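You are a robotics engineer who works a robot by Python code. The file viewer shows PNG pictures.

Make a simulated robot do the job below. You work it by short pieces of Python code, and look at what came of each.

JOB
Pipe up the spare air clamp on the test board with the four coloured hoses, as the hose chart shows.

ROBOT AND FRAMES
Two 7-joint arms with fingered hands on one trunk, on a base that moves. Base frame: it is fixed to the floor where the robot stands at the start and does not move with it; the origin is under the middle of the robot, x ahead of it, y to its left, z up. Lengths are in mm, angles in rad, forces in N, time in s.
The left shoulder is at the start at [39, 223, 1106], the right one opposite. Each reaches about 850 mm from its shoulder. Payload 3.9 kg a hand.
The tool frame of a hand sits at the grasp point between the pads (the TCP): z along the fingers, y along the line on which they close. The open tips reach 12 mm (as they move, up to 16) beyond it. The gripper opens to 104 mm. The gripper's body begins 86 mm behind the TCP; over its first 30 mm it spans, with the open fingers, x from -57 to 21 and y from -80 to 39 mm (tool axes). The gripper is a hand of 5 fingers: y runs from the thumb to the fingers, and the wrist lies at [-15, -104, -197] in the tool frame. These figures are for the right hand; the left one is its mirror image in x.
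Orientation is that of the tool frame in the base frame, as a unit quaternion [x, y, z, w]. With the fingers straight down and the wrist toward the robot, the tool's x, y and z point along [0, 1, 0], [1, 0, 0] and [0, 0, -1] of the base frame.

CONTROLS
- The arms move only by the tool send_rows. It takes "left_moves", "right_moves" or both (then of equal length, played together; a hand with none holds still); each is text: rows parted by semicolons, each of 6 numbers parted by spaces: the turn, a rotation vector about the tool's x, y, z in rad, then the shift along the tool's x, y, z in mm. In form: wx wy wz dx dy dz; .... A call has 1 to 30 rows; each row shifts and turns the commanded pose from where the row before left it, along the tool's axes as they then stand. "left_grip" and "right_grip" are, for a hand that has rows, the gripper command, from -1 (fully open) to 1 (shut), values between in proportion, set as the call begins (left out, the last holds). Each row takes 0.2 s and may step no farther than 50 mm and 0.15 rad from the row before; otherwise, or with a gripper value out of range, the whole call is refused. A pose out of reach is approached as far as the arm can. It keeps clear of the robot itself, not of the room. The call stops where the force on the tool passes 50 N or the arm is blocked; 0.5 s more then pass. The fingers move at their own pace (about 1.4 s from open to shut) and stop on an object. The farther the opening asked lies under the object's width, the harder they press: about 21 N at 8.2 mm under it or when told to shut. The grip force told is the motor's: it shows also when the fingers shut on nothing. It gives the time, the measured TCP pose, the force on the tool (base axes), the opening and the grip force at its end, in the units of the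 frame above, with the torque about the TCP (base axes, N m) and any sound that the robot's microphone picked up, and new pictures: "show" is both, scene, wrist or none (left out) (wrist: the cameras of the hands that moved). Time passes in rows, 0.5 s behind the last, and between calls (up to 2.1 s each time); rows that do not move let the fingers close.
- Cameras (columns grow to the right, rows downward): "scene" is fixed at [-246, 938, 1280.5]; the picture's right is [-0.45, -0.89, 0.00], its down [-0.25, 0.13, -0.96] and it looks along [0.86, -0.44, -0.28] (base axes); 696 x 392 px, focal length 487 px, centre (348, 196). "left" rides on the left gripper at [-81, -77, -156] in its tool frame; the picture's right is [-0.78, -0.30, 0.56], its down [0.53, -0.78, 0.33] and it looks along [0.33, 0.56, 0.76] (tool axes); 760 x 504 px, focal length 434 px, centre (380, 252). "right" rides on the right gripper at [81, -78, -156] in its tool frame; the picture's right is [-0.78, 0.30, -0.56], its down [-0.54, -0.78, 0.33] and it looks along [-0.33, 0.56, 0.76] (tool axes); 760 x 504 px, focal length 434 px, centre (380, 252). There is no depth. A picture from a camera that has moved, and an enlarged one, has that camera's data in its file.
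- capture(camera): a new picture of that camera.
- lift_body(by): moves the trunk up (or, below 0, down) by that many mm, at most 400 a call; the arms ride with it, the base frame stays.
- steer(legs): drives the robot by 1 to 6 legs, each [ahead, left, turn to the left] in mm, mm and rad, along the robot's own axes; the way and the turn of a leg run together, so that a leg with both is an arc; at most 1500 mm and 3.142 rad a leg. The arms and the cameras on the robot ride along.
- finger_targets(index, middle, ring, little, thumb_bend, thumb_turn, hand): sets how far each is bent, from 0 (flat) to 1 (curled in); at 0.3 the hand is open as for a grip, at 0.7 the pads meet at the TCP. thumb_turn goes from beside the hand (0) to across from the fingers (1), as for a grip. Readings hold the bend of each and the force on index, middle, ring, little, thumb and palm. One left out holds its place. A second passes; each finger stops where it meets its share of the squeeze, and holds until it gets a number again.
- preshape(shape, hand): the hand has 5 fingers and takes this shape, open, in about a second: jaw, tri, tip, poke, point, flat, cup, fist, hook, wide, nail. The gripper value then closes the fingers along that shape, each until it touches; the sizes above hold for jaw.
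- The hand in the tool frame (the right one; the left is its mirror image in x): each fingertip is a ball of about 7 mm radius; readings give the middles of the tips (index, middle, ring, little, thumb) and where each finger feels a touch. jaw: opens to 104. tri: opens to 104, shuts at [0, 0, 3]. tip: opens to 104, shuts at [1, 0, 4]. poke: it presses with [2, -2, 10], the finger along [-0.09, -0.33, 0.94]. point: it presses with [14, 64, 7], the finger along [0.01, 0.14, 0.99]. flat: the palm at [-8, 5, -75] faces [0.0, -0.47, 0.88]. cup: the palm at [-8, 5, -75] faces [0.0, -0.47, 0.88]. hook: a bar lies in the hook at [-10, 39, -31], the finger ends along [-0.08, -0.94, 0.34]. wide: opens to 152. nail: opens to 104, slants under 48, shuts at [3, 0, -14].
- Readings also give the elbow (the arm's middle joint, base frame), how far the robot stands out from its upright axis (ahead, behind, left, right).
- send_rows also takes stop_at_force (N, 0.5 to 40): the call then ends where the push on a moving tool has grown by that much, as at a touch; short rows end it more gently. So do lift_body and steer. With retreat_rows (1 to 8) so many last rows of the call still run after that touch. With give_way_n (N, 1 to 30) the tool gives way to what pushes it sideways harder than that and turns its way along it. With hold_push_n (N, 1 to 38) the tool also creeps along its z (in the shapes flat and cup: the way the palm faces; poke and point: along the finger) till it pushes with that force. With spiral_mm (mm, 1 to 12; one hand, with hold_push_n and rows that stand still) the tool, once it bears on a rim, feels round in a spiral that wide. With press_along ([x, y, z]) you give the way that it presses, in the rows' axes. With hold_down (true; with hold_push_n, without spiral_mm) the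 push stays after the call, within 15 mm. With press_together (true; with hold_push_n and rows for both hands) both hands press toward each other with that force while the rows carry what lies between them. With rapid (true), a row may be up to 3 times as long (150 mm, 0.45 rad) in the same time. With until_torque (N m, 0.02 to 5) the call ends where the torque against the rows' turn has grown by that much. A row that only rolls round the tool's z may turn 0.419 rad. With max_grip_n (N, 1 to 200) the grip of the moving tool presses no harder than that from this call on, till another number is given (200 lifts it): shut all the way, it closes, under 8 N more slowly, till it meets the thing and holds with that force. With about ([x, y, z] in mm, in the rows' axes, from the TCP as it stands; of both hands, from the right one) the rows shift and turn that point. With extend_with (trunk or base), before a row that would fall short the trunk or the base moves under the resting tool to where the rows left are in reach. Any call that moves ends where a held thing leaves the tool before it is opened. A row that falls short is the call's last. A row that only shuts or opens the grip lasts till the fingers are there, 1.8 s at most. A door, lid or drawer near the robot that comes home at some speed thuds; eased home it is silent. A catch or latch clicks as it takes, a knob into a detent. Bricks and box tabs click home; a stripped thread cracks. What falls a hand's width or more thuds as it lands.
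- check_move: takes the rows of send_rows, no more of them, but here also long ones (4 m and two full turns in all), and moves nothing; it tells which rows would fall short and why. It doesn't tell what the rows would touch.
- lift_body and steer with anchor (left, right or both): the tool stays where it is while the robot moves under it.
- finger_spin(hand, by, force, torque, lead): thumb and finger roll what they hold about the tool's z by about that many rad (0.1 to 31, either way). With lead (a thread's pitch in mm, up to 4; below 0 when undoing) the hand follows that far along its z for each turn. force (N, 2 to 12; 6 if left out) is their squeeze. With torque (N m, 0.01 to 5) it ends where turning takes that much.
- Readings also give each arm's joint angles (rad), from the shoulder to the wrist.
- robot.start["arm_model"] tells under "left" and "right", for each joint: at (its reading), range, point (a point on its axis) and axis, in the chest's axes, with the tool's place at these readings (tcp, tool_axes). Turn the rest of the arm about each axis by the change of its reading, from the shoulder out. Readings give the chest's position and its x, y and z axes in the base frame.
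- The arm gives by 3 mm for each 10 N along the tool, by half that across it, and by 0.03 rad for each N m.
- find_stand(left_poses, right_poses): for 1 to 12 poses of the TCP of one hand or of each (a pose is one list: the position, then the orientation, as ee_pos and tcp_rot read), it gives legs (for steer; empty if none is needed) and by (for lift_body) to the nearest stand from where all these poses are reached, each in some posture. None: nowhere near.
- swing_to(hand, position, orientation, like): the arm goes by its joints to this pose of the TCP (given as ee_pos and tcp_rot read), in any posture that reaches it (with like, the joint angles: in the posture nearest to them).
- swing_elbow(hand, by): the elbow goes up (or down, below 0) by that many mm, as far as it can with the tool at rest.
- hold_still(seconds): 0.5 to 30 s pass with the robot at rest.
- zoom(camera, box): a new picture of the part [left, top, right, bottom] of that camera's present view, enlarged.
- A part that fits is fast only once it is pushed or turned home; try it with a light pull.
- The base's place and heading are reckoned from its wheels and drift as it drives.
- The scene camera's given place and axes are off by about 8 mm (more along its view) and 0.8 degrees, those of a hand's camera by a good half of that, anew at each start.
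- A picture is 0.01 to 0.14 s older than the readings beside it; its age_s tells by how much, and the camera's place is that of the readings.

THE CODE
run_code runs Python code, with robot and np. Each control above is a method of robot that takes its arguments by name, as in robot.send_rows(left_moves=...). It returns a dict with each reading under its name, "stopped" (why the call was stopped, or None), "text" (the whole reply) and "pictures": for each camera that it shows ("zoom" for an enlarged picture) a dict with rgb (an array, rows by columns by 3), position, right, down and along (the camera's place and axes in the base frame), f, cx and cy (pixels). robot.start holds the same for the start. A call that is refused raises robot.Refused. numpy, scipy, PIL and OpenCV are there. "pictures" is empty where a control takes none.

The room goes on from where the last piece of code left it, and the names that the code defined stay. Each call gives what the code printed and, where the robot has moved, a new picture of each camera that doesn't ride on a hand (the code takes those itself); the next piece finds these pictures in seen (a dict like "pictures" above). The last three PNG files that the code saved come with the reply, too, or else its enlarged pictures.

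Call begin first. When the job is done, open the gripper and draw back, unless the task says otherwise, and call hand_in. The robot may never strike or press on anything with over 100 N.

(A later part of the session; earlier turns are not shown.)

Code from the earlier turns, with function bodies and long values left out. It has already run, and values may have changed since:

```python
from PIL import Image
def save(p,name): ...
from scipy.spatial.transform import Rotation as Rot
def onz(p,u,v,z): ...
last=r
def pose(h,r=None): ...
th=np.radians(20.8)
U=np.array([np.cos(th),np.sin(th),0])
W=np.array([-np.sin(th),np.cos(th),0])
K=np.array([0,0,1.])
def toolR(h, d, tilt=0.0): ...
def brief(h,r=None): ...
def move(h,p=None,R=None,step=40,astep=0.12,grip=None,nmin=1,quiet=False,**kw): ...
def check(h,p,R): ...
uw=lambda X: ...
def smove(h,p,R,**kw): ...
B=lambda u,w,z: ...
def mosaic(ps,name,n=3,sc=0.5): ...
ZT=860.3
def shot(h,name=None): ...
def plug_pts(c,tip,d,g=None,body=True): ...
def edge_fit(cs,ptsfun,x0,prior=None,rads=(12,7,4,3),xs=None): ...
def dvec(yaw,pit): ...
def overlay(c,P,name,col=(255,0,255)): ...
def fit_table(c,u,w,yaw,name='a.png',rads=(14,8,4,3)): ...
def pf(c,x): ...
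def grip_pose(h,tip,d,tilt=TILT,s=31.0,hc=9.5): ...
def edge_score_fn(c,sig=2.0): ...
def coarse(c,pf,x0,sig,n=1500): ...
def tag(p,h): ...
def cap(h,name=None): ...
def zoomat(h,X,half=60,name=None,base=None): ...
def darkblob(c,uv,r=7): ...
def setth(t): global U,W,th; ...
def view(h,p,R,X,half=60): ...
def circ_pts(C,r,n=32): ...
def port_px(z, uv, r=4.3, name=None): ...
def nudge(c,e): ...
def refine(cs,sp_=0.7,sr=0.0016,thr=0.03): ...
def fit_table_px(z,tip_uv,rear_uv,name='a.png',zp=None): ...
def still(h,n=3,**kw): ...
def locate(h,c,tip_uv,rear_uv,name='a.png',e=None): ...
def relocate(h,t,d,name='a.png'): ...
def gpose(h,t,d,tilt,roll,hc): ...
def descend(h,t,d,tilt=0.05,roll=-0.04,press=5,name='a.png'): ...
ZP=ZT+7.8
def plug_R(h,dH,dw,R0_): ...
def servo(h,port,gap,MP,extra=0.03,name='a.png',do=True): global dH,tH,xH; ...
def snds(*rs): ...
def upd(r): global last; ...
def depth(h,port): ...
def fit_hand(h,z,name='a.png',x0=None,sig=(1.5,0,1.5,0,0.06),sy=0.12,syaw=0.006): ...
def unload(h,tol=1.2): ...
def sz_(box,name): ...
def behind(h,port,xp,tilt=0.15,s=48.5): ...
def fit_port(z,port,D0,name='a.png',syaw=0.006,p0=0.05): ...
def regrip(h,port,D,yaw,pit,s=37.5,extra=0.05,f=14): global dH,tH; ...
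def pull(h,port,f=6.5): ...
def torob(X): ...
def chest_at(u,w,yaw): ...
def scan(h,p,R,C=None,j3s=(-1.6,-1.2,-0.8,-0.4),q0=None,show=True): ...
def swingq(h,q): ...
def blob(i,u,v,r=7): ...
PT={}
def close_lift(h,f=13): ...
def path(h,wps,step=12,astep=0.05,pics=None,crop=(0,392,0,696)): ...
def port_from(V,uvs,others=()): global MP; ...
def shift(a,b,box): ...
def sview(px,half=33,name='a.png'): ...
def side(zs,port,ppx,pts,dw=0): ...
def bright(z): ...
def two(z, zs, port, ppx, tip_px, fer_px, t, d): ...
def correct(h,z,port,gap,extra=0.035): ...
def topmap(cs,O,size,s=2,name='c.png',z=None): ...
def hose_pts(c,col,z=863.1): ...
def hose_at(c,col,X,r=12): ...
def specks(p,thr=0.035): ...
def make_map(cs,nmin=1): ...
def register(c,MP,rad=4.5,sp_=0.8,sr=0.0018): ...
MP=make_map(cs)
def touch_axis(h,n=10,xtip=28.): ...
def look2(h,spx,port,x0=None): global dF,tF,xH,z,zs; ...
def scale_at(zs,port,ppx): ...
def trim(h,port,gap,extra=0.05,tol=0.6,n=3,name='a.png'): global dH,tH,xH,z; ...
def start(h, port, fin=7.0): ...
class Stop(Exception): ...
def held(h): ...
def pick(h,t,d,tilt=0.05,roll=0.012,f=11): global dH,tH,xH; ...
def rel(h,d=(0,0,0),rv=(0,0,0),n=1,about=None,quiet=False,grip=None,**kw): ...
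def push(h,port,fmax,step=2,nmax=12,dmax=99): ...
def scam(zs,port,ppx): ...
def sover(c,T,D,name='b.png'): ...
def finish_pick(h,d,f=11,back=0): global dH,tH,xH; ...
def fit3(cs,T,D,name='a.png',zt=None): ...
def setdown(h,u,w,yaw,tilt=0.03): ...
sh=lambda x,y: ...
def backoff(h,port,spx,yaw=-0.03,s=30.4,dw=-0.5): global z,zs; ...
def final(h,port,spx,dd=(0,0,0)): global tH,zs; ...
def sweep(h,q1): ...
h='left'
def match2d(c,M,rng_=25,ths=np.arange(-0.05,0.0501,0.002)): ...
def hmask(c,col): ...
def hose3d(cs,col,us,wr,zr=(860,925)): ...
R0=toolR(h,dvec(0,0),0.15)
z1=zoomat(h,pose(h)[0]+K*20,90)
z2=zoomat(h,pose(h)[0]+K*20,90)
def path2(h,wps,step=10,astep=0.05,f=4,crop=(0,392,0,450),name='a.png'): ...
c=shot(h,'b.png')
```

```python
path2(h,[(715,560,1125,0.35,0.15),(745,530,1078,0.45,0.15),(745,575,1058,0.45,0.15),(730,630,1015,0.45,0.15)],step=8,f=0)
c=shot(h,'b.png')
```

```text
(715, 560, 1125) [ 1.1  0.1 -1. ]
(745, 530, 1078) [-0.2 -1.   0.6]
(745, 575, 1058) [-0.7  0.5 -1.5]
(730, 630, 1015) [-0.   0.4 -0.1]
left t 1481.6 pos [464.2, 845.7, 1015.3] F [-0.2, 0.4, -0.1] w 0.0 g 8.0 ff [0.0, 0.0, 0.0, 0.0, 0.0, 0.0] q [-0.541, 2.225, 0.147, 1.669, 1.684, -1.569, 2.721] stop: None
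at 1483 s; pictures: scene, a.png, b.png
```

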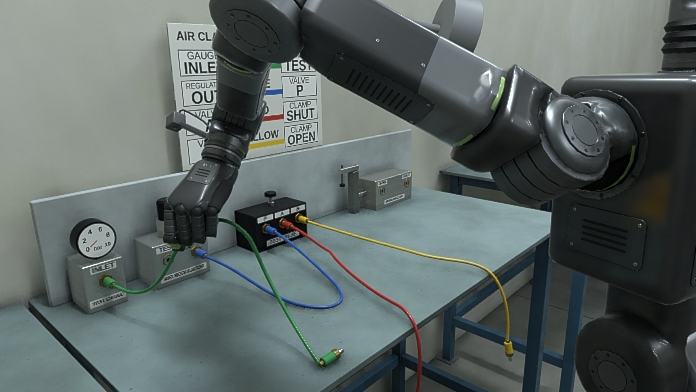

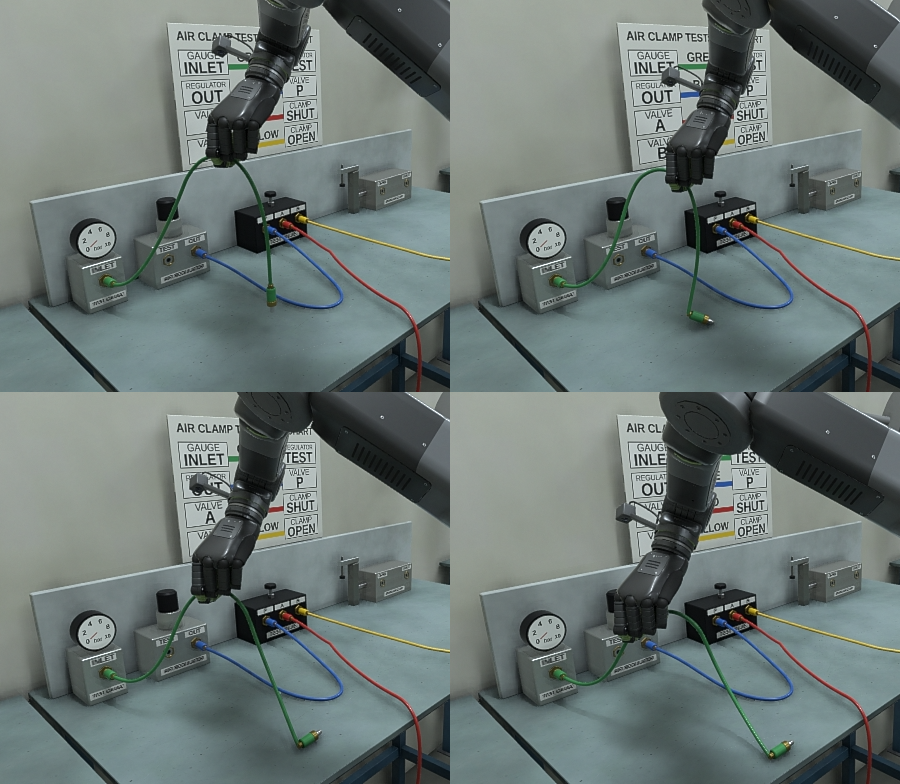

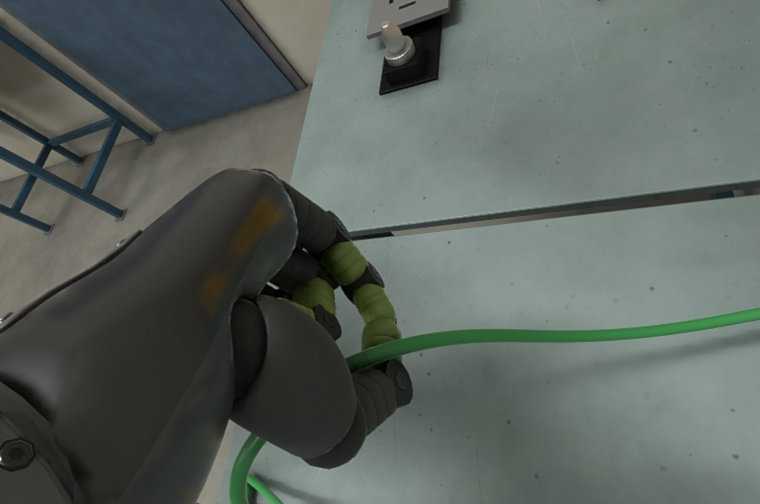

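```python
path2(h,[(740,700,1005,0.2,0.1),(735,760,975,0.05,0.05),(725,795,930,0.0,0.0)],step=8,f=0)
c=shot(h,'b.png');print(uw(np.array(last['left_elbow'])))
```

```text
(740, 700, 1005) [0.2 0.8 0.5]
(735, 760, 975) [-0.5 -1.4 -0.4]
(725, 795, 930) [-0.4 -0.3  0.2]
left t 1492.2 pos [401.2, 999.0, 929.6] F [-0.3, -0.4, 0.2] w 0.0 g 7.3 ff [0.0, 0.1, 0.0, 0.0, 0.1, 0.0] q [-0.344, 1.895, -0.213, 1.475, 1.3, -1.243, 2.026] stop: None
[ 448.012  712.99  1274.4  ]
at 1493 s; pictures: scene, a.png, b.png
```

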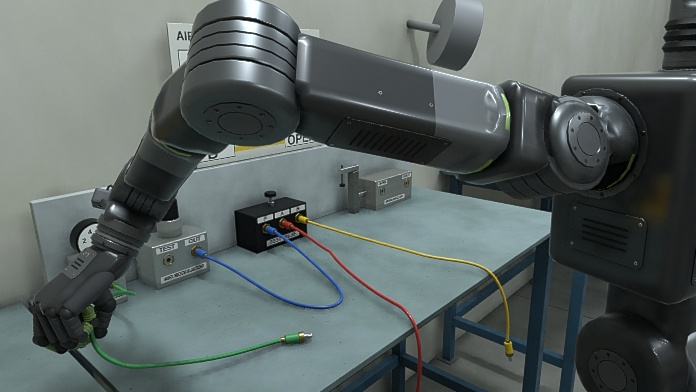

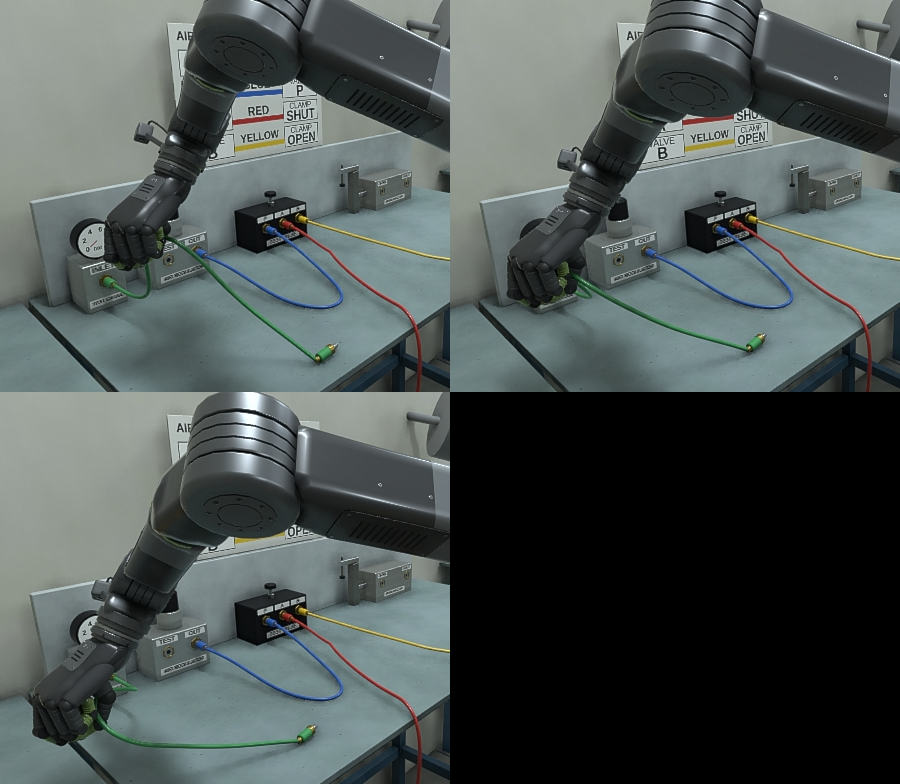

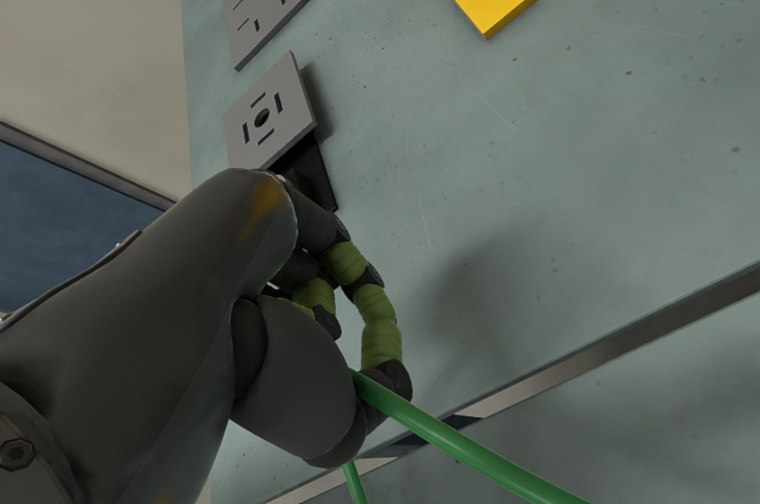

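```python
path2(h,[(700,760,895,0.0,0.0),(685,735,868,0.0,0.0)],step=6,f=4,name='c.png')
still(h,6,grip=0.45)
rel(h,-W*10+K*15,n=5,quiet=True);rel(h,K*50,n=8,quiet=True);c=shot(h,'b.png')
```

```text
(700, 760, 895) [ 0.1 -0.4 -0.3]
(685, 735, 868) [-0.2 -0.5 -0.2]
left t 1500.3 pos [386.0, 927.6, 868.3] F [0.0, -0.5, -0.2] w 0.0 g 8.2 ff [0.0, 0.1, 0.0, 0.0, 0.0, 0.1] q [-0.428, 1.845, -0.195, 1.723, 1.162, -1.267, 2.332] stop: None
left t 1502.9 pos [685.9 734.3 868.4] Fm [ 0.1 -0.   0.1] w 28.6 ff [0.0, 0.0, 0.0, 0.0, 0.0] None
at 1507 s; pictures: scene, c.png, b.png
```

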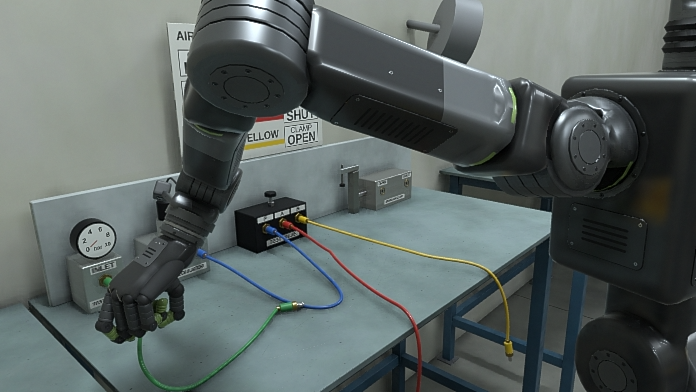

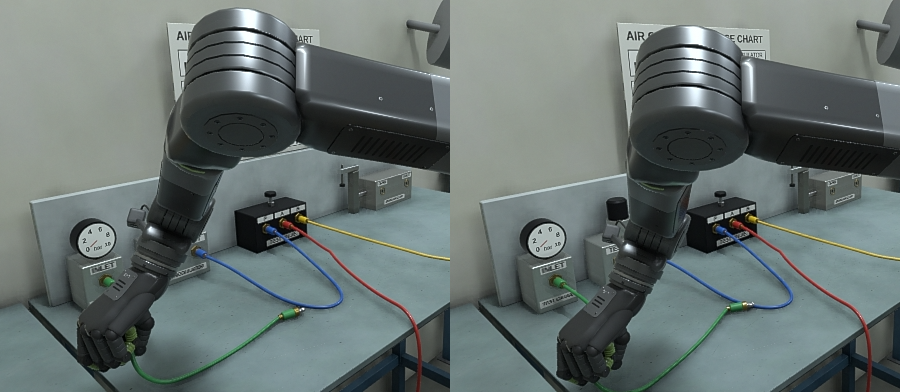

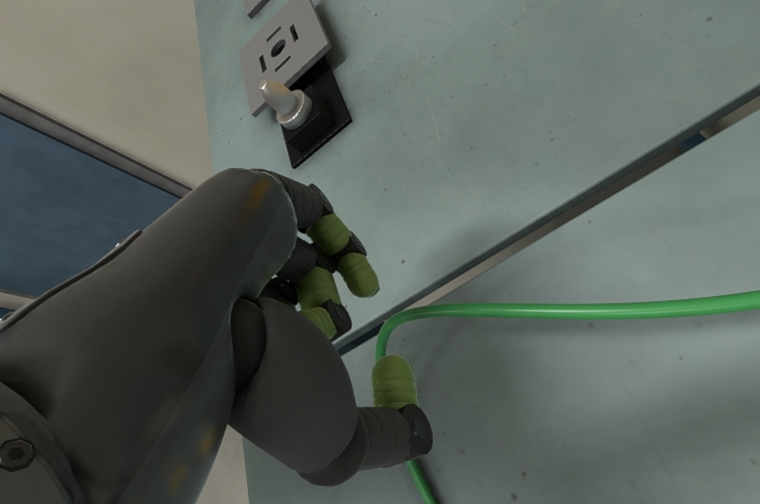

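```python
rel(h,K*40,n=3,quiet=True);upd(robot.preshape(shape='tri',hand=h))
smove(h,B(720,560,990),toolR(h,dvec(-0.9,0),0.0),step=20,astep=0.08,quiet=True,grip=0.5);upd(robot.hold_still(seconds=0.7));c=shot(h,'a.png');brief(h)
topmap([c],B(740,480,ZT+5),(300,300),s=3,name='b.png')
```

```text
left t 1512.1 pos [480.3, 775.7, 989.6] F [-1.0, 1.1, 0.5] w 26.3 g 0.0 ff [0.0, 0.1, 0.1, 0.0, 0.1, 0.0] q [-0.215, 2.094, -0.086, 2.108, 1.143, -1.117, 1.878] stop: None
at 1512 s; pictures: scene, a.png, b.png
```

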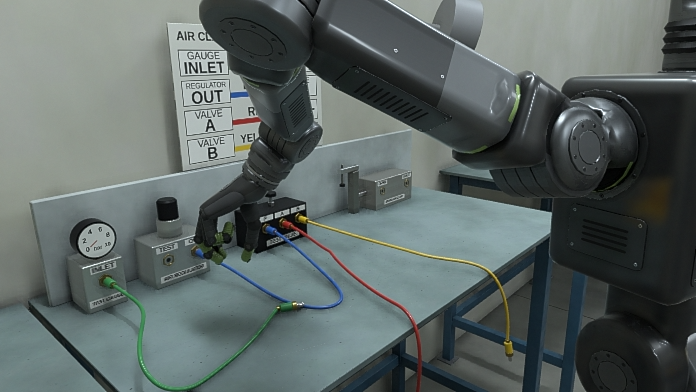

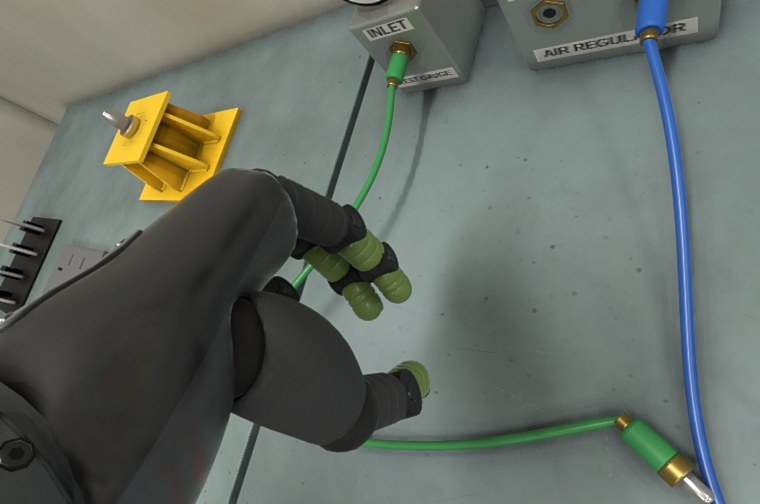

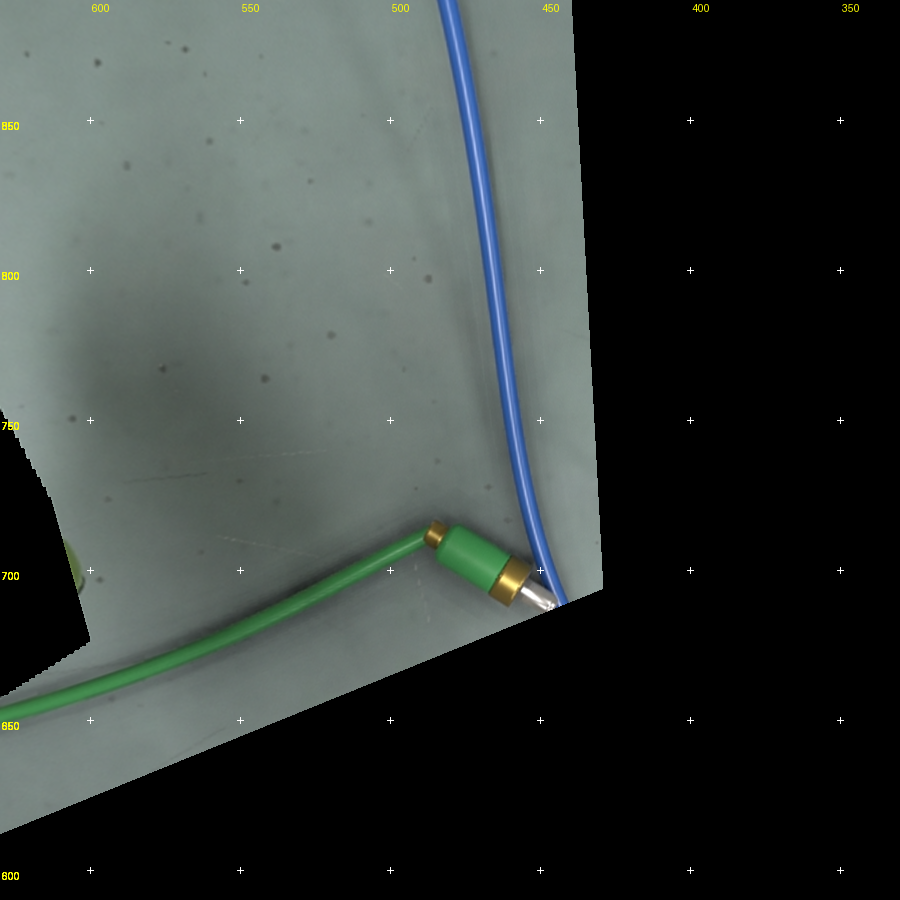

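```python
X=onz(c,548,13,914.9);print(uw(X));FACE=X@U;wT=X@W;cpl=c
V=[view(h,B(FACE-88,wT-2,945),toolR(h,dvec(-1.1,0),0.1),X,50),view(h,B(FACE-75,wT+65,945),toolR(h,dvec(-1.0,0),0.25),X,50)]
oth=[]
for du,yw in ((72,-0.4),(47,-0.08),(30,-0.05)):
    if smove(h,B(FACE-du,wT,924),toolR(h,dvec(yw,0),0.08),step=12,astep=0.06,quiet=True) is None: break
    upd(robot.hold_still(seconds=0.7));oth.append(shot(h))
brief(h)
mosaic([V[0][1],V[1][1]],'a.png',n=2,sc=1);mosaic([V[0][0],V[1][0]]+oth,'b.png',n=3,sc=0.6)
```

```text
[954.734 553.107 914.9  ]
NOT MOVED left hand would fall short: row 2 (row 2: joint 1, 2 at its end (1 is at the shoulder); short by 7.0 mm and 0.07 rad; another posture of the arm reaches the last pose; with extend_with the robot looks for a place from which the rows are in reach)
left fingertips at the last pose, as now bent (base frame): [[660.0, 857.0, 920.0], [643.0, 852.0, 919.0], [631.0, 820.0, 976.0], [620.0, 816.0, 982.0], [663.0, 815.0, 920.0]]
left t 1522.1 pos [634.8, 828.0, 924.2] F [-0.3, -0.4, 0.0] w 26.3 g 0.0 ff [0.0, 0.0, 0.0, 0.0, 0.1, 0.0] q [-1.061, 2.414, 0.368, 1.286, 1.51, -1.038, 2.073] stop: None
at 1522 s; pictures: scene, a.png, b.png
```

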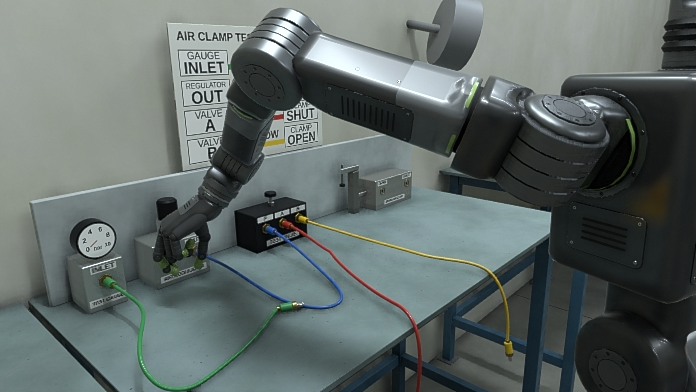

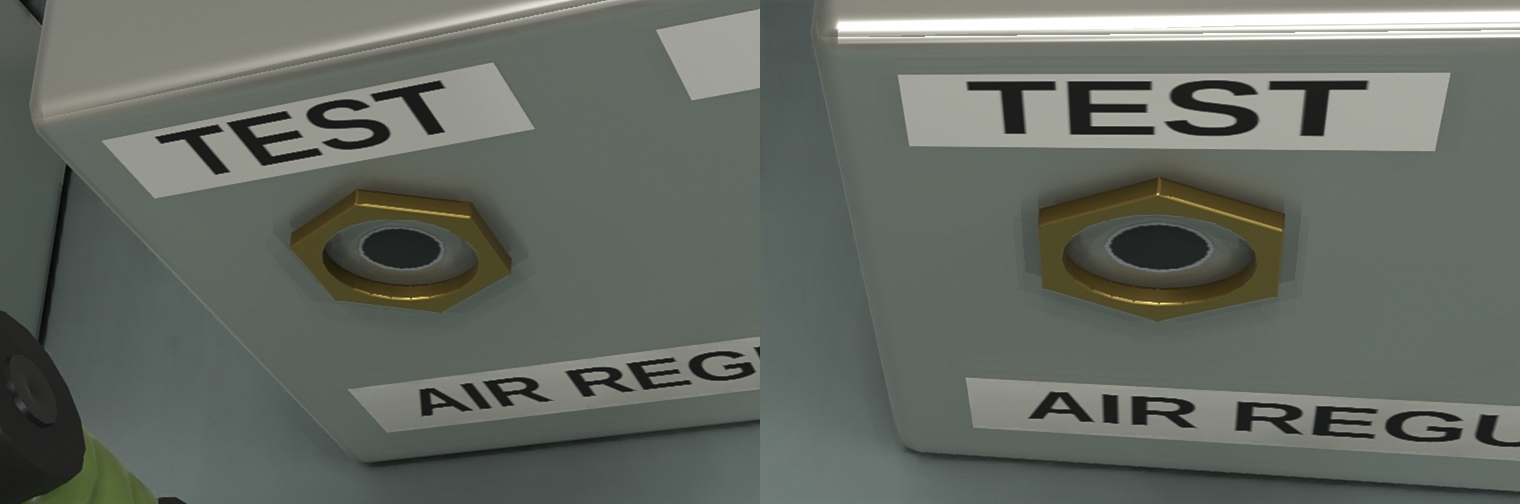

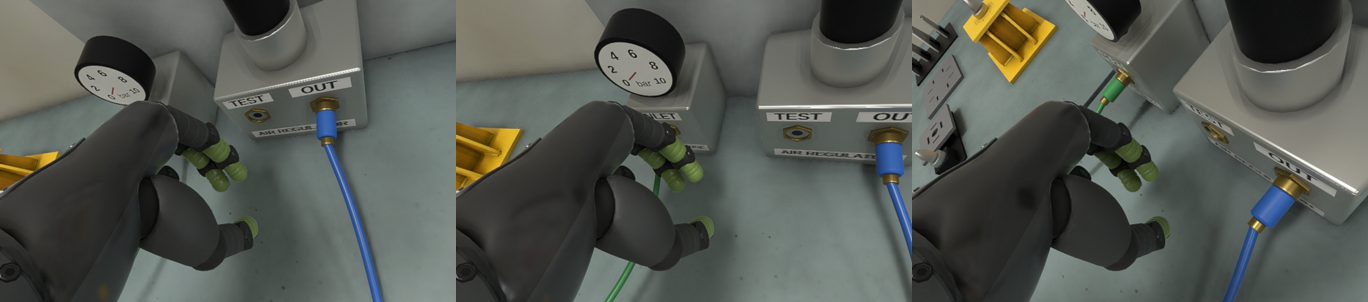

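```python
smove(h,B(790,560,1000),toolR(h,dvec(-0.5,0),0.08),step=15,astep=0.06,quiet=True)
print(uw(np.array(last['left_elbow'])))
for i in range(3):
    r=upd(robot.swing_elbow(hand=h,by=-70));print(uw(np.array(last['left_elbow'])).round(0),last['left_joint angles'],r['stopped'])
    if last['left_joint angles'][2]<-1.1: break
```

```text
[ 501.658  630.758 1350.4  ]
[ 497.  677. 1281.] [-0.735, 2.005, 0.559, 1.787, 1.192, -1.443, 2.032] None
[ 499.  690. 1225.] [-1.119, 1.873, 1.086, 1.789, 1.047, -1.625, 1.944] None
  NEW left hand out of reach, approached as far as the arm can row 1
[ 499.  690. 1225.] [-1.117, 1.873, 1.084, 1.789, 1.047, -1.625, 1.944] None
at 1528 s; pictures: scene
```

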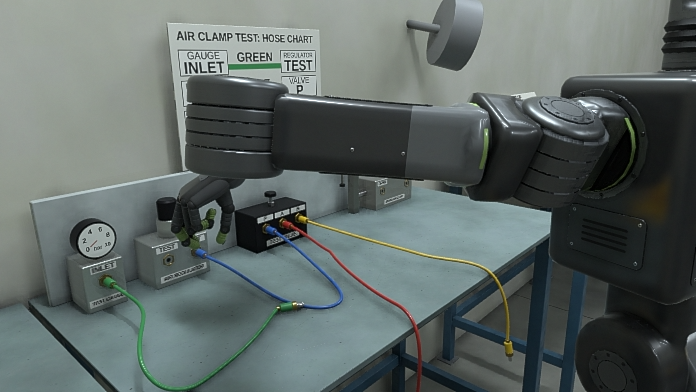

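```python
smove(h,B(740,560,1060),toolR(h,dvec(-0.5,0),0.2),step=15,astep=0.06,quiet=True);brief(h)
p,R=pose(h);o=scan(h,p,R,j3s=(-1.4,-1.0,-0.6),q0=[1.2,1.5,-1.3,1.8,1.0,-1.7,2.0])
sweep(h,o[0][0])
```

```text
left t 1529.3 pos [497.1, 782.4, 1060.4] F [0.0, -0.6, -0.2] w 26.3 g 0.0 ff [0.1, 0.1, 0.0, 0.0, 0.1, 0.1] q [-0.784, 1.703, 0.96, 2.053, 1.042, -1.744, 1.984] stop: None
0 [ 1.63  1.46 -1.4   2.05  0.98 -1.82  1.93] margin 0.19 elbow [ 450.  722. 1196.]
1 [ 1.26  1.44 -1.    2.05  0.95 -1.86  1.9 ] margin 0.15 elbow [ 452.  721. 1181.]
2 [ 0.91  1.39 -0.6   2.05  0.89 -1.92  1.85] margin 0.08 elbow [ 457.  716. 1159.]
   [ 739.  559. 1062.] elbow [ 445.  723. 1223.] wrist [ 640.  493. 1251.]
   [ 731.  587. 1065.] elbow [ 428.  732. 1221.] wrist [ 636.  514. 1253.]
   [ 725.  602. 1059.] elbow [ 417.  737. 1211.] wrist [ 633.  528. 1250.]
   [ 722.  602. 1051.] elbow [ 416.  739. 1197.] wrist [ 633.  532. 1244.]
   [ 725.  590. 1046.] elbow [ 424.  735. 1187.] wrist [ 636.  525. 1240.]
   [ 732.  573. 1048.] elbow [ 437.  729. 1186.] wrist [ 639.  510. 1242.]
   [ 739.  559. 1060.] elbow [ 450.  722. 1196.] wrist [ 641.  494. 1250.]
at 1529 s; pictures: scene
```

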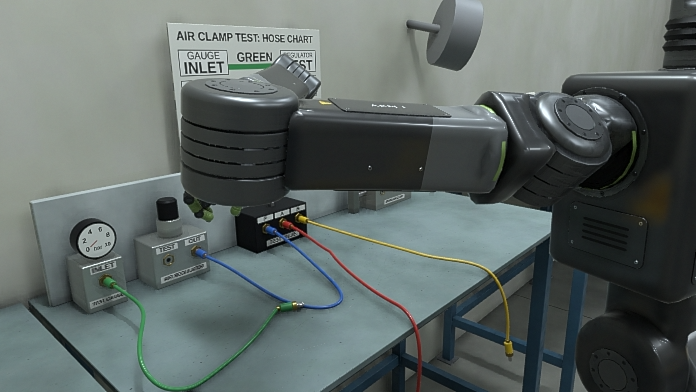

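```python
swingq(h,o[0][0])
q0=[1.2,1.5,-1.3,1.8,1.0,-1.7,2.0]
for bs in (None,(200,300,-0.35),(200,250,-0.55),(200,330,-0.2)):
    C=None if bs is None else chest_at(*bs);print(bs)
    scan(h,B(700,472,872),toolR(h,dvec(-2.1,0),0.05),C=C,j3s=(-1.4,),q0=q0);scan(h,B(930,553,917),toolR(h,dvec(0,0),0.08),C=C,j3s=(-1.4,),q0=q0)
```

```text
left t 1534.4 pos [495.1, 782.9, 1057.4] F [-0.1, 0.0, -1.3] w 26.3 g 0.0 ff [0.0, 0.0, 0.0, 0.0, 0.0, 0.0] q [-1.183, 1.681, 1.438, 2.059, 1.021, -1.824, 1.943] stop: None
[ 737.  561. 1057.]
None
0 [ 1.06  1.59 -1.4   2.04  1.17 -0.61  0.46] margin 0.48 elbow [ 414.  740. 1173.]
0 [ 1.44  0.66 -1.4   0.63  0.8  -1.64  1.9 ] margin 0.37 elbow [ 606.  520. 1135.]
(200, 300, -0.35)
0 [ 1.09  1.44 -1.4   2.11  0.95 -0.75  0.73] margin 0.41 elbow [ 457.  787. 1150.]
0 [ 1.44  0.57 -1.4   0.65  0.8  -1.71  2.  ] margin 0.29 elbow [ 616.  555. 1134.]
(200, 250, -0.55)
0 [ 0.85  1.88 -1.4   2.17  0.96 -0.41  0.77] margin 0.34 elbow [ 450.  731. 1236.]
0 [ 1.37  1.06 -1.4   1.02  0.89 -1.73  2.07] margin 0.27 elbow [ 625.  575. 1140.]
(200, 330, -0.2)
0 [ 1.16  1.13 -1.4   2.    0.94 -0.88  0.71] margin 0.51 elbow [ 461.  799. 1113.]
at 1534 s; pictures: scene
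```

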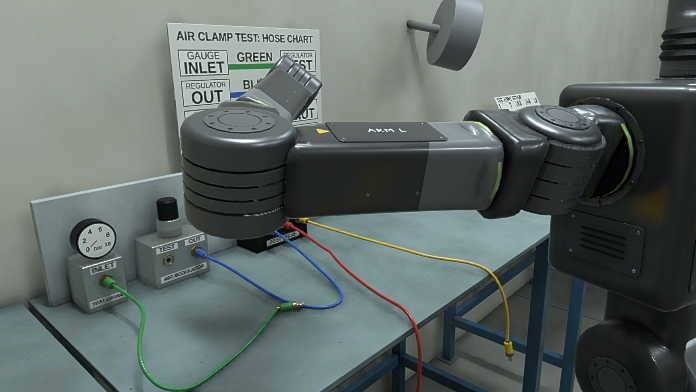

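```python
upd(robot.hold_still(seconds=0.5));h='left';brief(h);print(uw(pose(h)[0]),last['chest position'],last['robot x, y, heading'],th)
q0=[1.2,1.5,-1.3,1.8,1.0,-1.7,2.0]
for P_ in ((780,420,1060,-0.6),(800,480,1050,-0.5)):
    print(P_);o=scan(h,B(*P_[:3]),toolR(h,dvec(P_[3],0),0.2),j3s=(-1.4,-1.0),q0=q0)
    if o: sweep(h,o[0][0])
```

```text
left t 1534.9 pos [496.0, 782.6, 1059.9] F [-0.9, -0.4, -0.3] w 26.3 g 0.1 ff [0.0, 0.0, 0.0, 0.0, 0.1, 0.1] q [-1.178, 1.681, 1.443, 2.058, 1.023, -1.827, 1.937] stop: None
[ 738.218  559.922 1059.9  ] [84.3, 289.1, 1177.0] [103.5, 287.2, 0.014] 0.357
(780, 420, 1060, -0.6)
0 [ 1.66  1.05 -1.4   1.9   0.99 -1.94  2.05] margin 0.07 elbow [ 553.  634. 1190.]
1 [ 1.35  0.99 -1.    1.9   0.82 -2.09  1.92] margin -0.08 elbow [ 560.  621. 1138.]
   [ 738.  559. 1062.] elbow [ 450.  723. 1194.] wrist [ 638.  493. 1252.]
   [ 723.  609. 1053.] elbow [ 420.  738. 1183.] wrist [ 637.  536. 1246.]
   [ 714.  619. 1021.] elbow [ 411.  741. 1150.] wrist [ 641.  557. 1223.]
   [721. 584. 990.] elbow [ 430.  727. 1116.] wrist [ 655.  543. 1200.]
   [739. 518. 983.] elbow [ 472.  700. 1104.] wrist [ 673.  492. 1195.]
   [ 760.  454. 1008.] elbow [ 521.  666. 1128.] wrist [ 682.  424. 1215.]
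   [ 780.  420. 1060.] elbow [ 553.  634. 1190.] wrist [ 677.  364. 1250.]
(800, 480, 1050, -0.5)
0 [ 1.63  1.15 -1.4   1.83  0.95 -1.88  1.99] margin 0.12 elbow [ 533.  659. 1184.]
1 [ 1.32  1.09 -1.    1.83  0.8  -2.    1.89] margin 0.01 elbow [ 539.  649. 1141.]
   [ 738.  559. 1062.] elbow [ 450.  723. 1194.] wrist [ 638.  493. 1252.]
   [ 729.  609. 1056.] elbow [ 424.  736. 1186.] wrist [ 641.  534. 1247.]
   [ 723.  627. 1029.] elbow [ 414.  740. 1160.] wrist [ 647.  559. 1228.]
   [730. 606. 999.] elbow [ 427.  731. 1131.] wrist [ 661.  553. 1206.]
   [750. 558. 988.] elbow [ 462.  711. 1118.] wrist [ 681.  517. 1197.]
   [ 775.  507. 1004.] elbow [ 503.  684. 1135.] wrist [ 697.  463. 1209.]
   [ 800.  480. 1050.] elbow [ 533.  659. 1184.] wrist [ 703.  414. 1240.]
at 1535 s; pictures: scene
```

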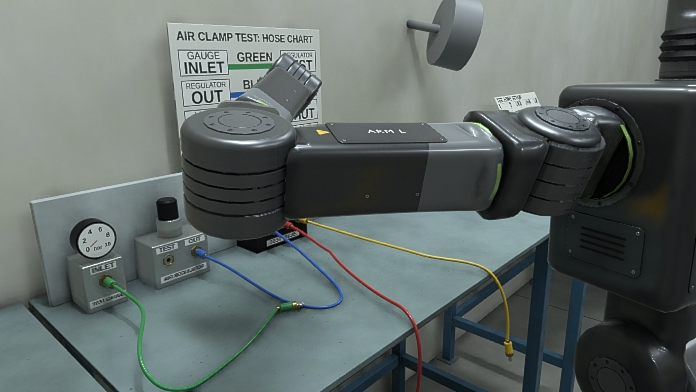

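```python
o=scan(h,B(790,480,1120),toolR(h,dvec(-0.6,0),0.45),j3s=(-1.4,),q0=q0);sweep(h,o[0][0])
try: swingq(h,o[0][0])
except robot.Refused as e: print('refused',e)
```

```text
0 [ 1.79  1.3  -1.4   1.99  0.98 -1.75  2.  ] margin 0.26 elbow [ 494.  694. 1200.]
   [ 738.  559. 1062.] elbow [ 450.  723. 1194.] wrist [ 638.  493. 1252.]
   [ 735.  591. 1070.] elbow [ 428.  734. 1193.] wrist [ 634.  521. 1258.]
   [ 734.  602. 1064.] elbow [ 418.  739. 1177.] wrist [ 633.  539. 1253.]
   [ 742.  585. 1055.] elbow [ 425.  735. 1157.] wrist [ 638.  538. 1247.]
   [ 759.  547. 1058.] elbow [ 448.  723. 1149.] wrist [ 646.  516. 1248.]
   [ 776.  506. 1080.] elbow [ 476.  707. 1163.] wrist [ 651.  482. 1264.]
   [ 790.  480. 1120.] elbow [ 494.  694. 1200.] wrist [ 649.  450. 1291.]
left t 1540.8 pos [571.9, 725.5, 1120.3] F [0.2, 0.5, -0.9] w 26.3 g 0.1 ff [0.1, 0.0, 0.0, 0.1, 0.1, 0.1] q [1.641, 1.292, -1.236, 2.002, 0.955, -1.78, 1.991] stop: None
[ 789.  480. 1120.]
at 1541 s; pictures: scene
```

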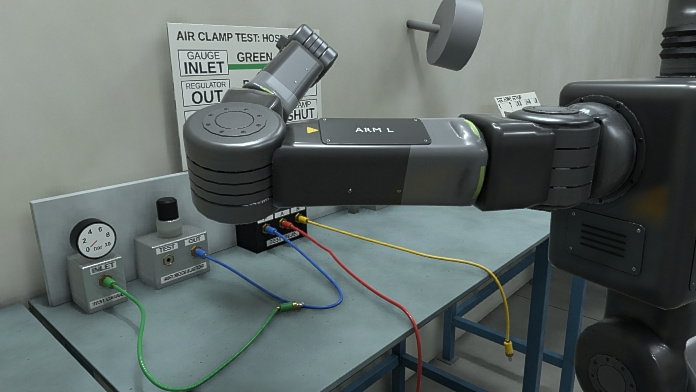

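```python
smove(h,B(830,550,1000),toolR(h,dvec(-0.9,0),0.2),step=15,astep=0.06,quiet=True)
V=[view(h,B(FACE-88,wT-2,945),toolR(h,dvec(-1.1,0),0.1),X,50),view(h,B(FACE-75,wT+65,945),toolR(h,dvec(-1.0,0),0.25),X,50)]
oth=[]
for du,yw in ((72,-0.4),(47,-0.08),(30,-0.05)):
    if smove(h,B(FACE-du,wT,924),toolR(h,dvec(yw,0),0.08),step=12,astep=0.06,quiet=True) is None: break
    upd(robot.hold_still(seconds=0.7));oth.append(shot(h))
brief(h);print(check(h,B(FACE-16,wT,917),toolR(h,dvec(0.03,0),0.09))[:200])
mosaic([V[0][1],V[1][1]],'a.png',n=2,sc=1);mosaic([V[0][0],V[1][0]]+oth,'b.png',n=3,sc=0.6)
zs=sview((175,261),name='c.png')
```

```text
left t 1556.2 pos [673.4, 842.0, 922.9] F [0.5, -0.1, 0.2] w 26.3 g 0.0 ff [0.1, 0.1, 0.0, 0.0, 0.0, 0.0] q [1.435, 0.726, -1.44, 0.766, 0.831, -1.641, 1.922] stop: None
every row is in reach
left fingertips at the last pose, as now bent (base frame): [[685.0, 868.0, 915.0], [669.0, 862.0, 913.0], [660.0, 829.0, 970.0], [649.0, 823.0, 976.0], [693.0, 827.0, 915.0]]
at 1556 s; pictures: scene, a.png, b.png, c.png
```

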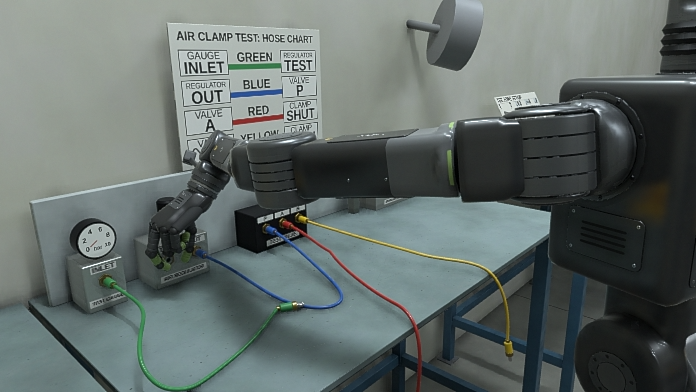

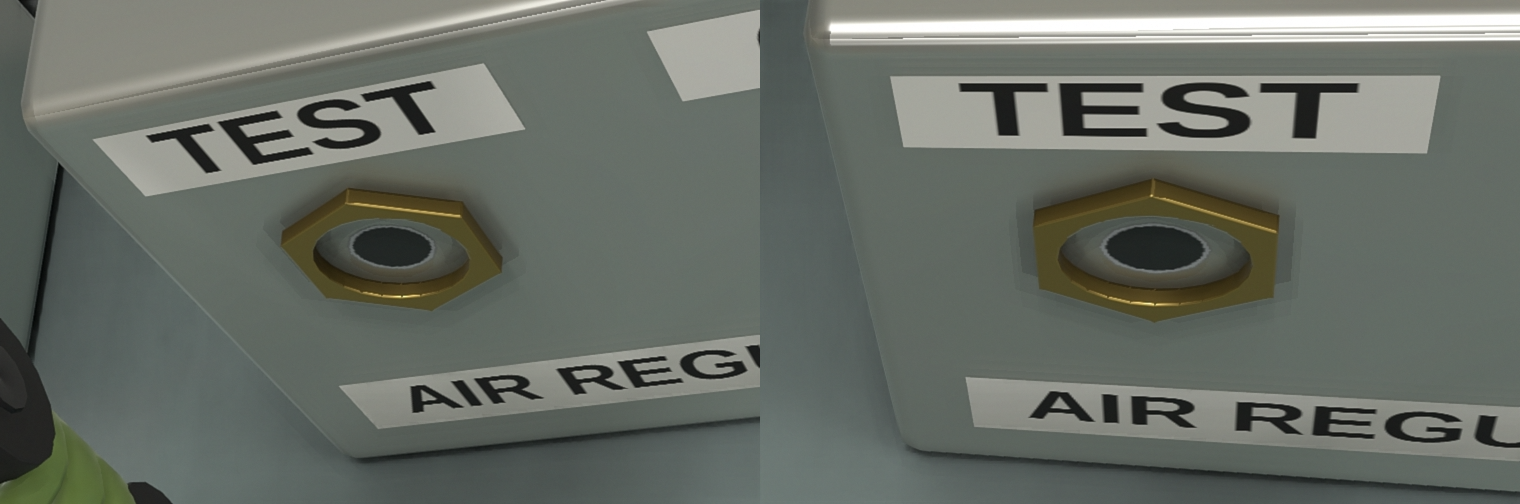

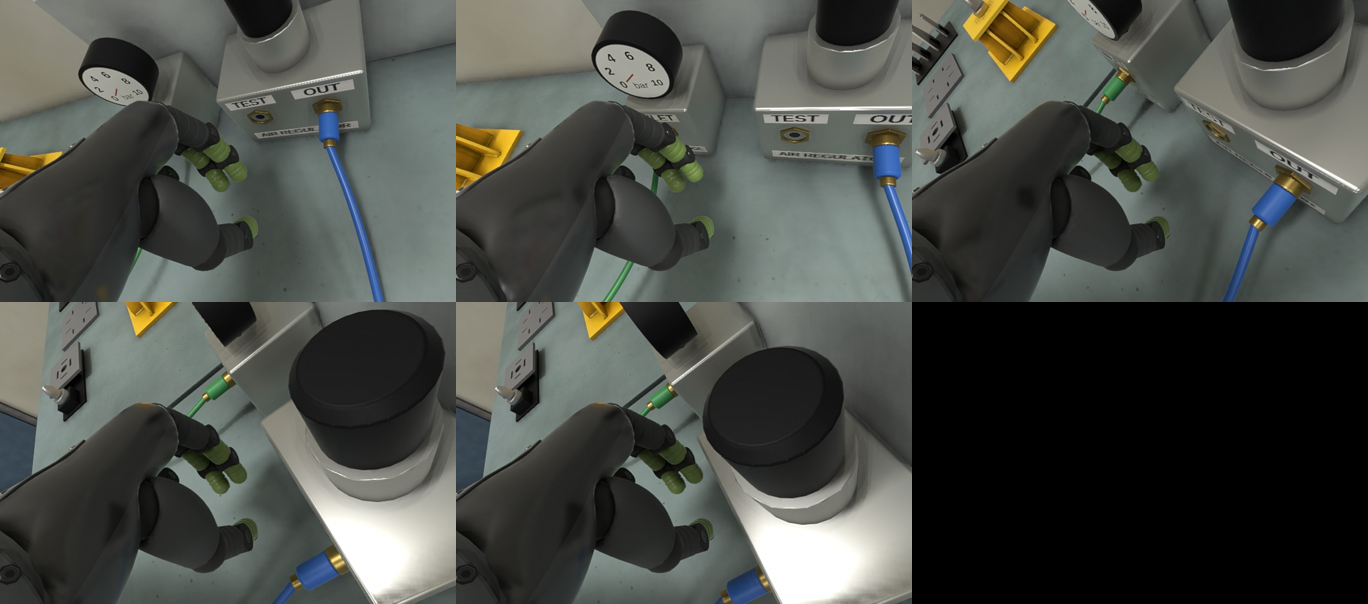

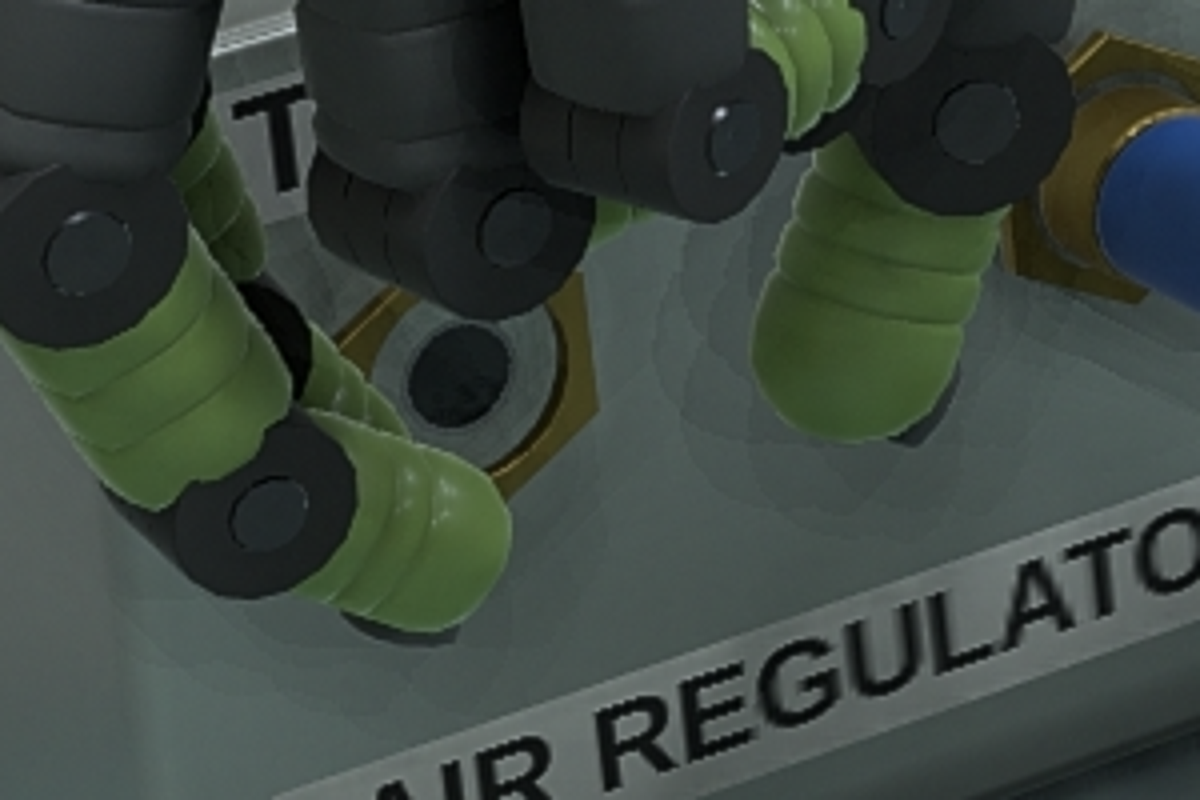

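```python
MPo=MP.copy()
port,csn=port_from(V,[(392,247),(395,248)],oth);PT['TEST']=port
for c in oth: e=register(c,MP)
for zz,a,b in ((V[1][1],(131,76),(680,76)),(V[0][1],(94,139),(484,64)),(V[1][1],(143,147),(667,153))):
    dd=onz(zz,*a,936)-onz(zz,*b,936);print('face angle',-(dd@U)/(dd@W))
smove(h,B(850,555,960),toolR(h,dvec(-0.6,0),0.08),step=15,astep=0.07,quiet=True)
smove(h,B(715,490,945),toolR(h,dvec(-2.1,0),0.05),step=15,astep=0.07,quiet=True,grip=0.57);brief(h);upd(robot.hold_still(seconds=0.7))
t,d,z=relocate(h,B(688,446,ZP),dvec(-2.12,0),'a.png');c=shot(h,'b.png')
```

```text
matches [(1, 0, 8), (2, 0, 8), (2, 1, 6), (3, 0, 5), (3, 1, 3), (3, 2, 13), (4, 0, 3), (4, 2, 10), (4, 3, 11)] med 0.07
port [955.361 552.383 914.922] r 4.28 med 0.03
port [955.529 552.716 914.862] r 4.31 med 0.25
tri [955.9   552.75  914.143] [0.0, 0.0]
port [955.441 552.554 914.9  ]
reg 47 of 65 [ 0.4  0.  -0.2 -0.4 -0.  -0.5] med 0.01
reg 33 of 50 [-0.2 -0.3  1.  -0.5  0.2 -1. ] med 0.01
reg 15 of 27 [-0.6 -0.7  1.2  0.4  0.8  1. ] med 0.02
face angle -0.007230040372649845
face angle -0.006336006319339105
face angle -0.0050101172660896405
left t 1563.2 pos [499.4, 709.3, 945.4] F [0.3, 0.3, 1.1] w 22.2 g 0.0 ff [0.1, 0.0, 0.1, 0.1, 0.2, 0.0] q [1.281, 1.635, -1.408, 2.011, 1.414, -0.782, 0.26] stop: None
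plug [687.156 443.884  -2.111  -0.008   0.005] score 0.88 med 0.04
at 1564 s; pictures: scene, a.png, b.png
```

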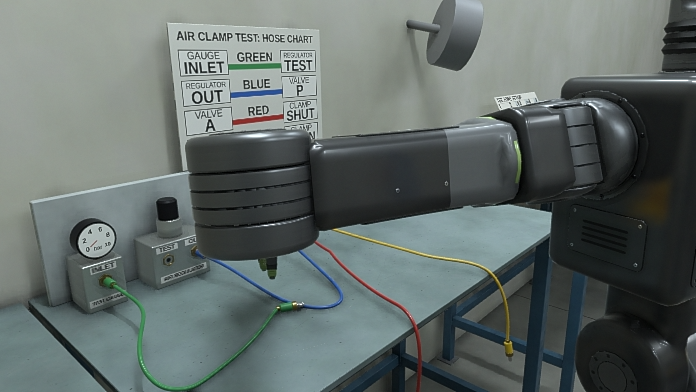

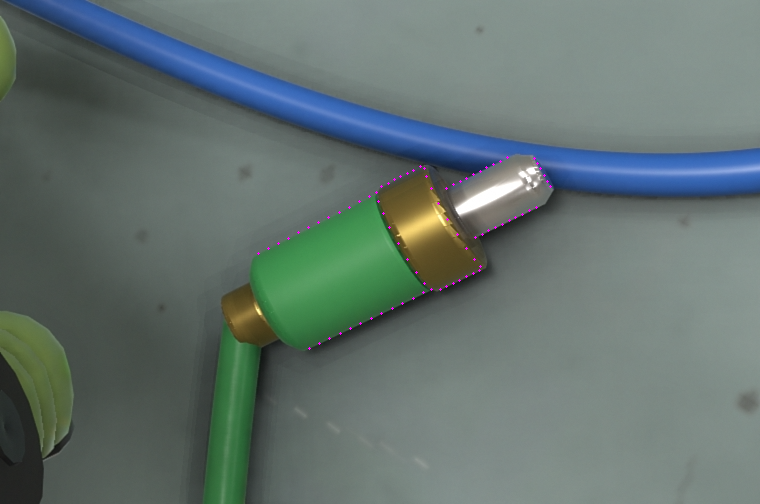

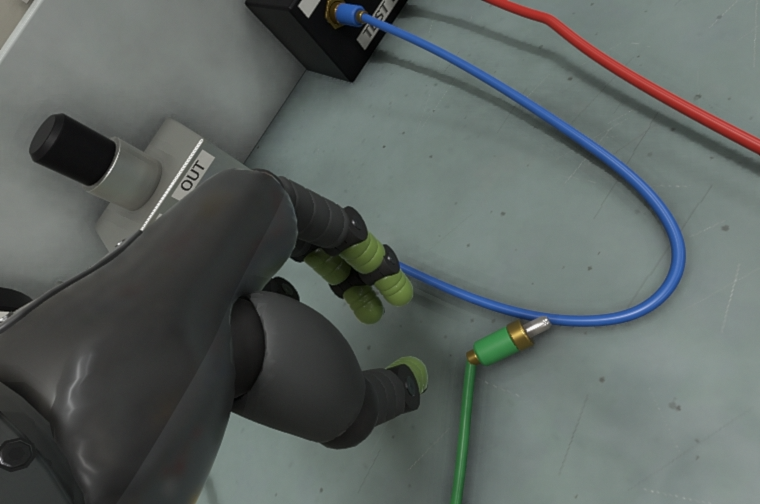

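```python
pg,Rg=gpose(h,t,d,0.05,0.012,8.5)
smove(h,pg+K*25-d*13,Rg,step=10,astep=0.05,quiet=True);upd(robot.hold_still(seconds=0.6))
t,d,z=relocate(h,t,d,None);pg,Rg=gpose(h,t,d,0.05,0.012,8.5)
rel(h,pg-d*13+K*2.2-z['tp'],Rot.from_matrix(Rg@z['tR'].T).as_rotvec(),n=8,stop_at_force=3);upd(robot.hold_still(seconds=0.5))
t,d,z=relocate(h,t,d,'a.png');pg,Rg=gpose(h,t,d,0.05,0.012,8.5)
rel(h,pg+K*2.0-z['tp'],Rot.from_matrix(Rg@z['tR'].T).as_rotvec(),n=7,stop_at_force=5);upd(robot.hold_still(seconds=0.6))
t,d,z=relocate(h,t,d,'b.png');pg,Rg=gpose(h,t,d,0.05,0.012,8.5);print(uw(pg-z['tp']),last['left_finger forces'])
```

```text
plug [685.637 443.98   -2.108   0.048   0.009] score 0.86 med 0.26
left t 1567.9 pos [708.7 479.4 874.3] F [-0.1  0.1  1. ] w 22.2 ff [0.0, 0.0, 0.0, 0.0, 0.1] 
plug [688.258 443.865  -2.1     0.034  -0.009] score 0.85 med 0.47
left t 1570.4 pos [703.2 469.6 872.2] F [0.1 0.4 0. ] w 22.8 ff [0.0, 0.0, 0.0, 0.1, 0.0] 
plug [684.903 443.57   -2.119   0.02    0.008] score 0.8 med 0.23
[-1.662 -1.75   1.35 ] [0.0, 0.1, 0.0, 0.1, 0.0, 0.0]
at 1571 s; pictures: scene, a.png, b.png
```

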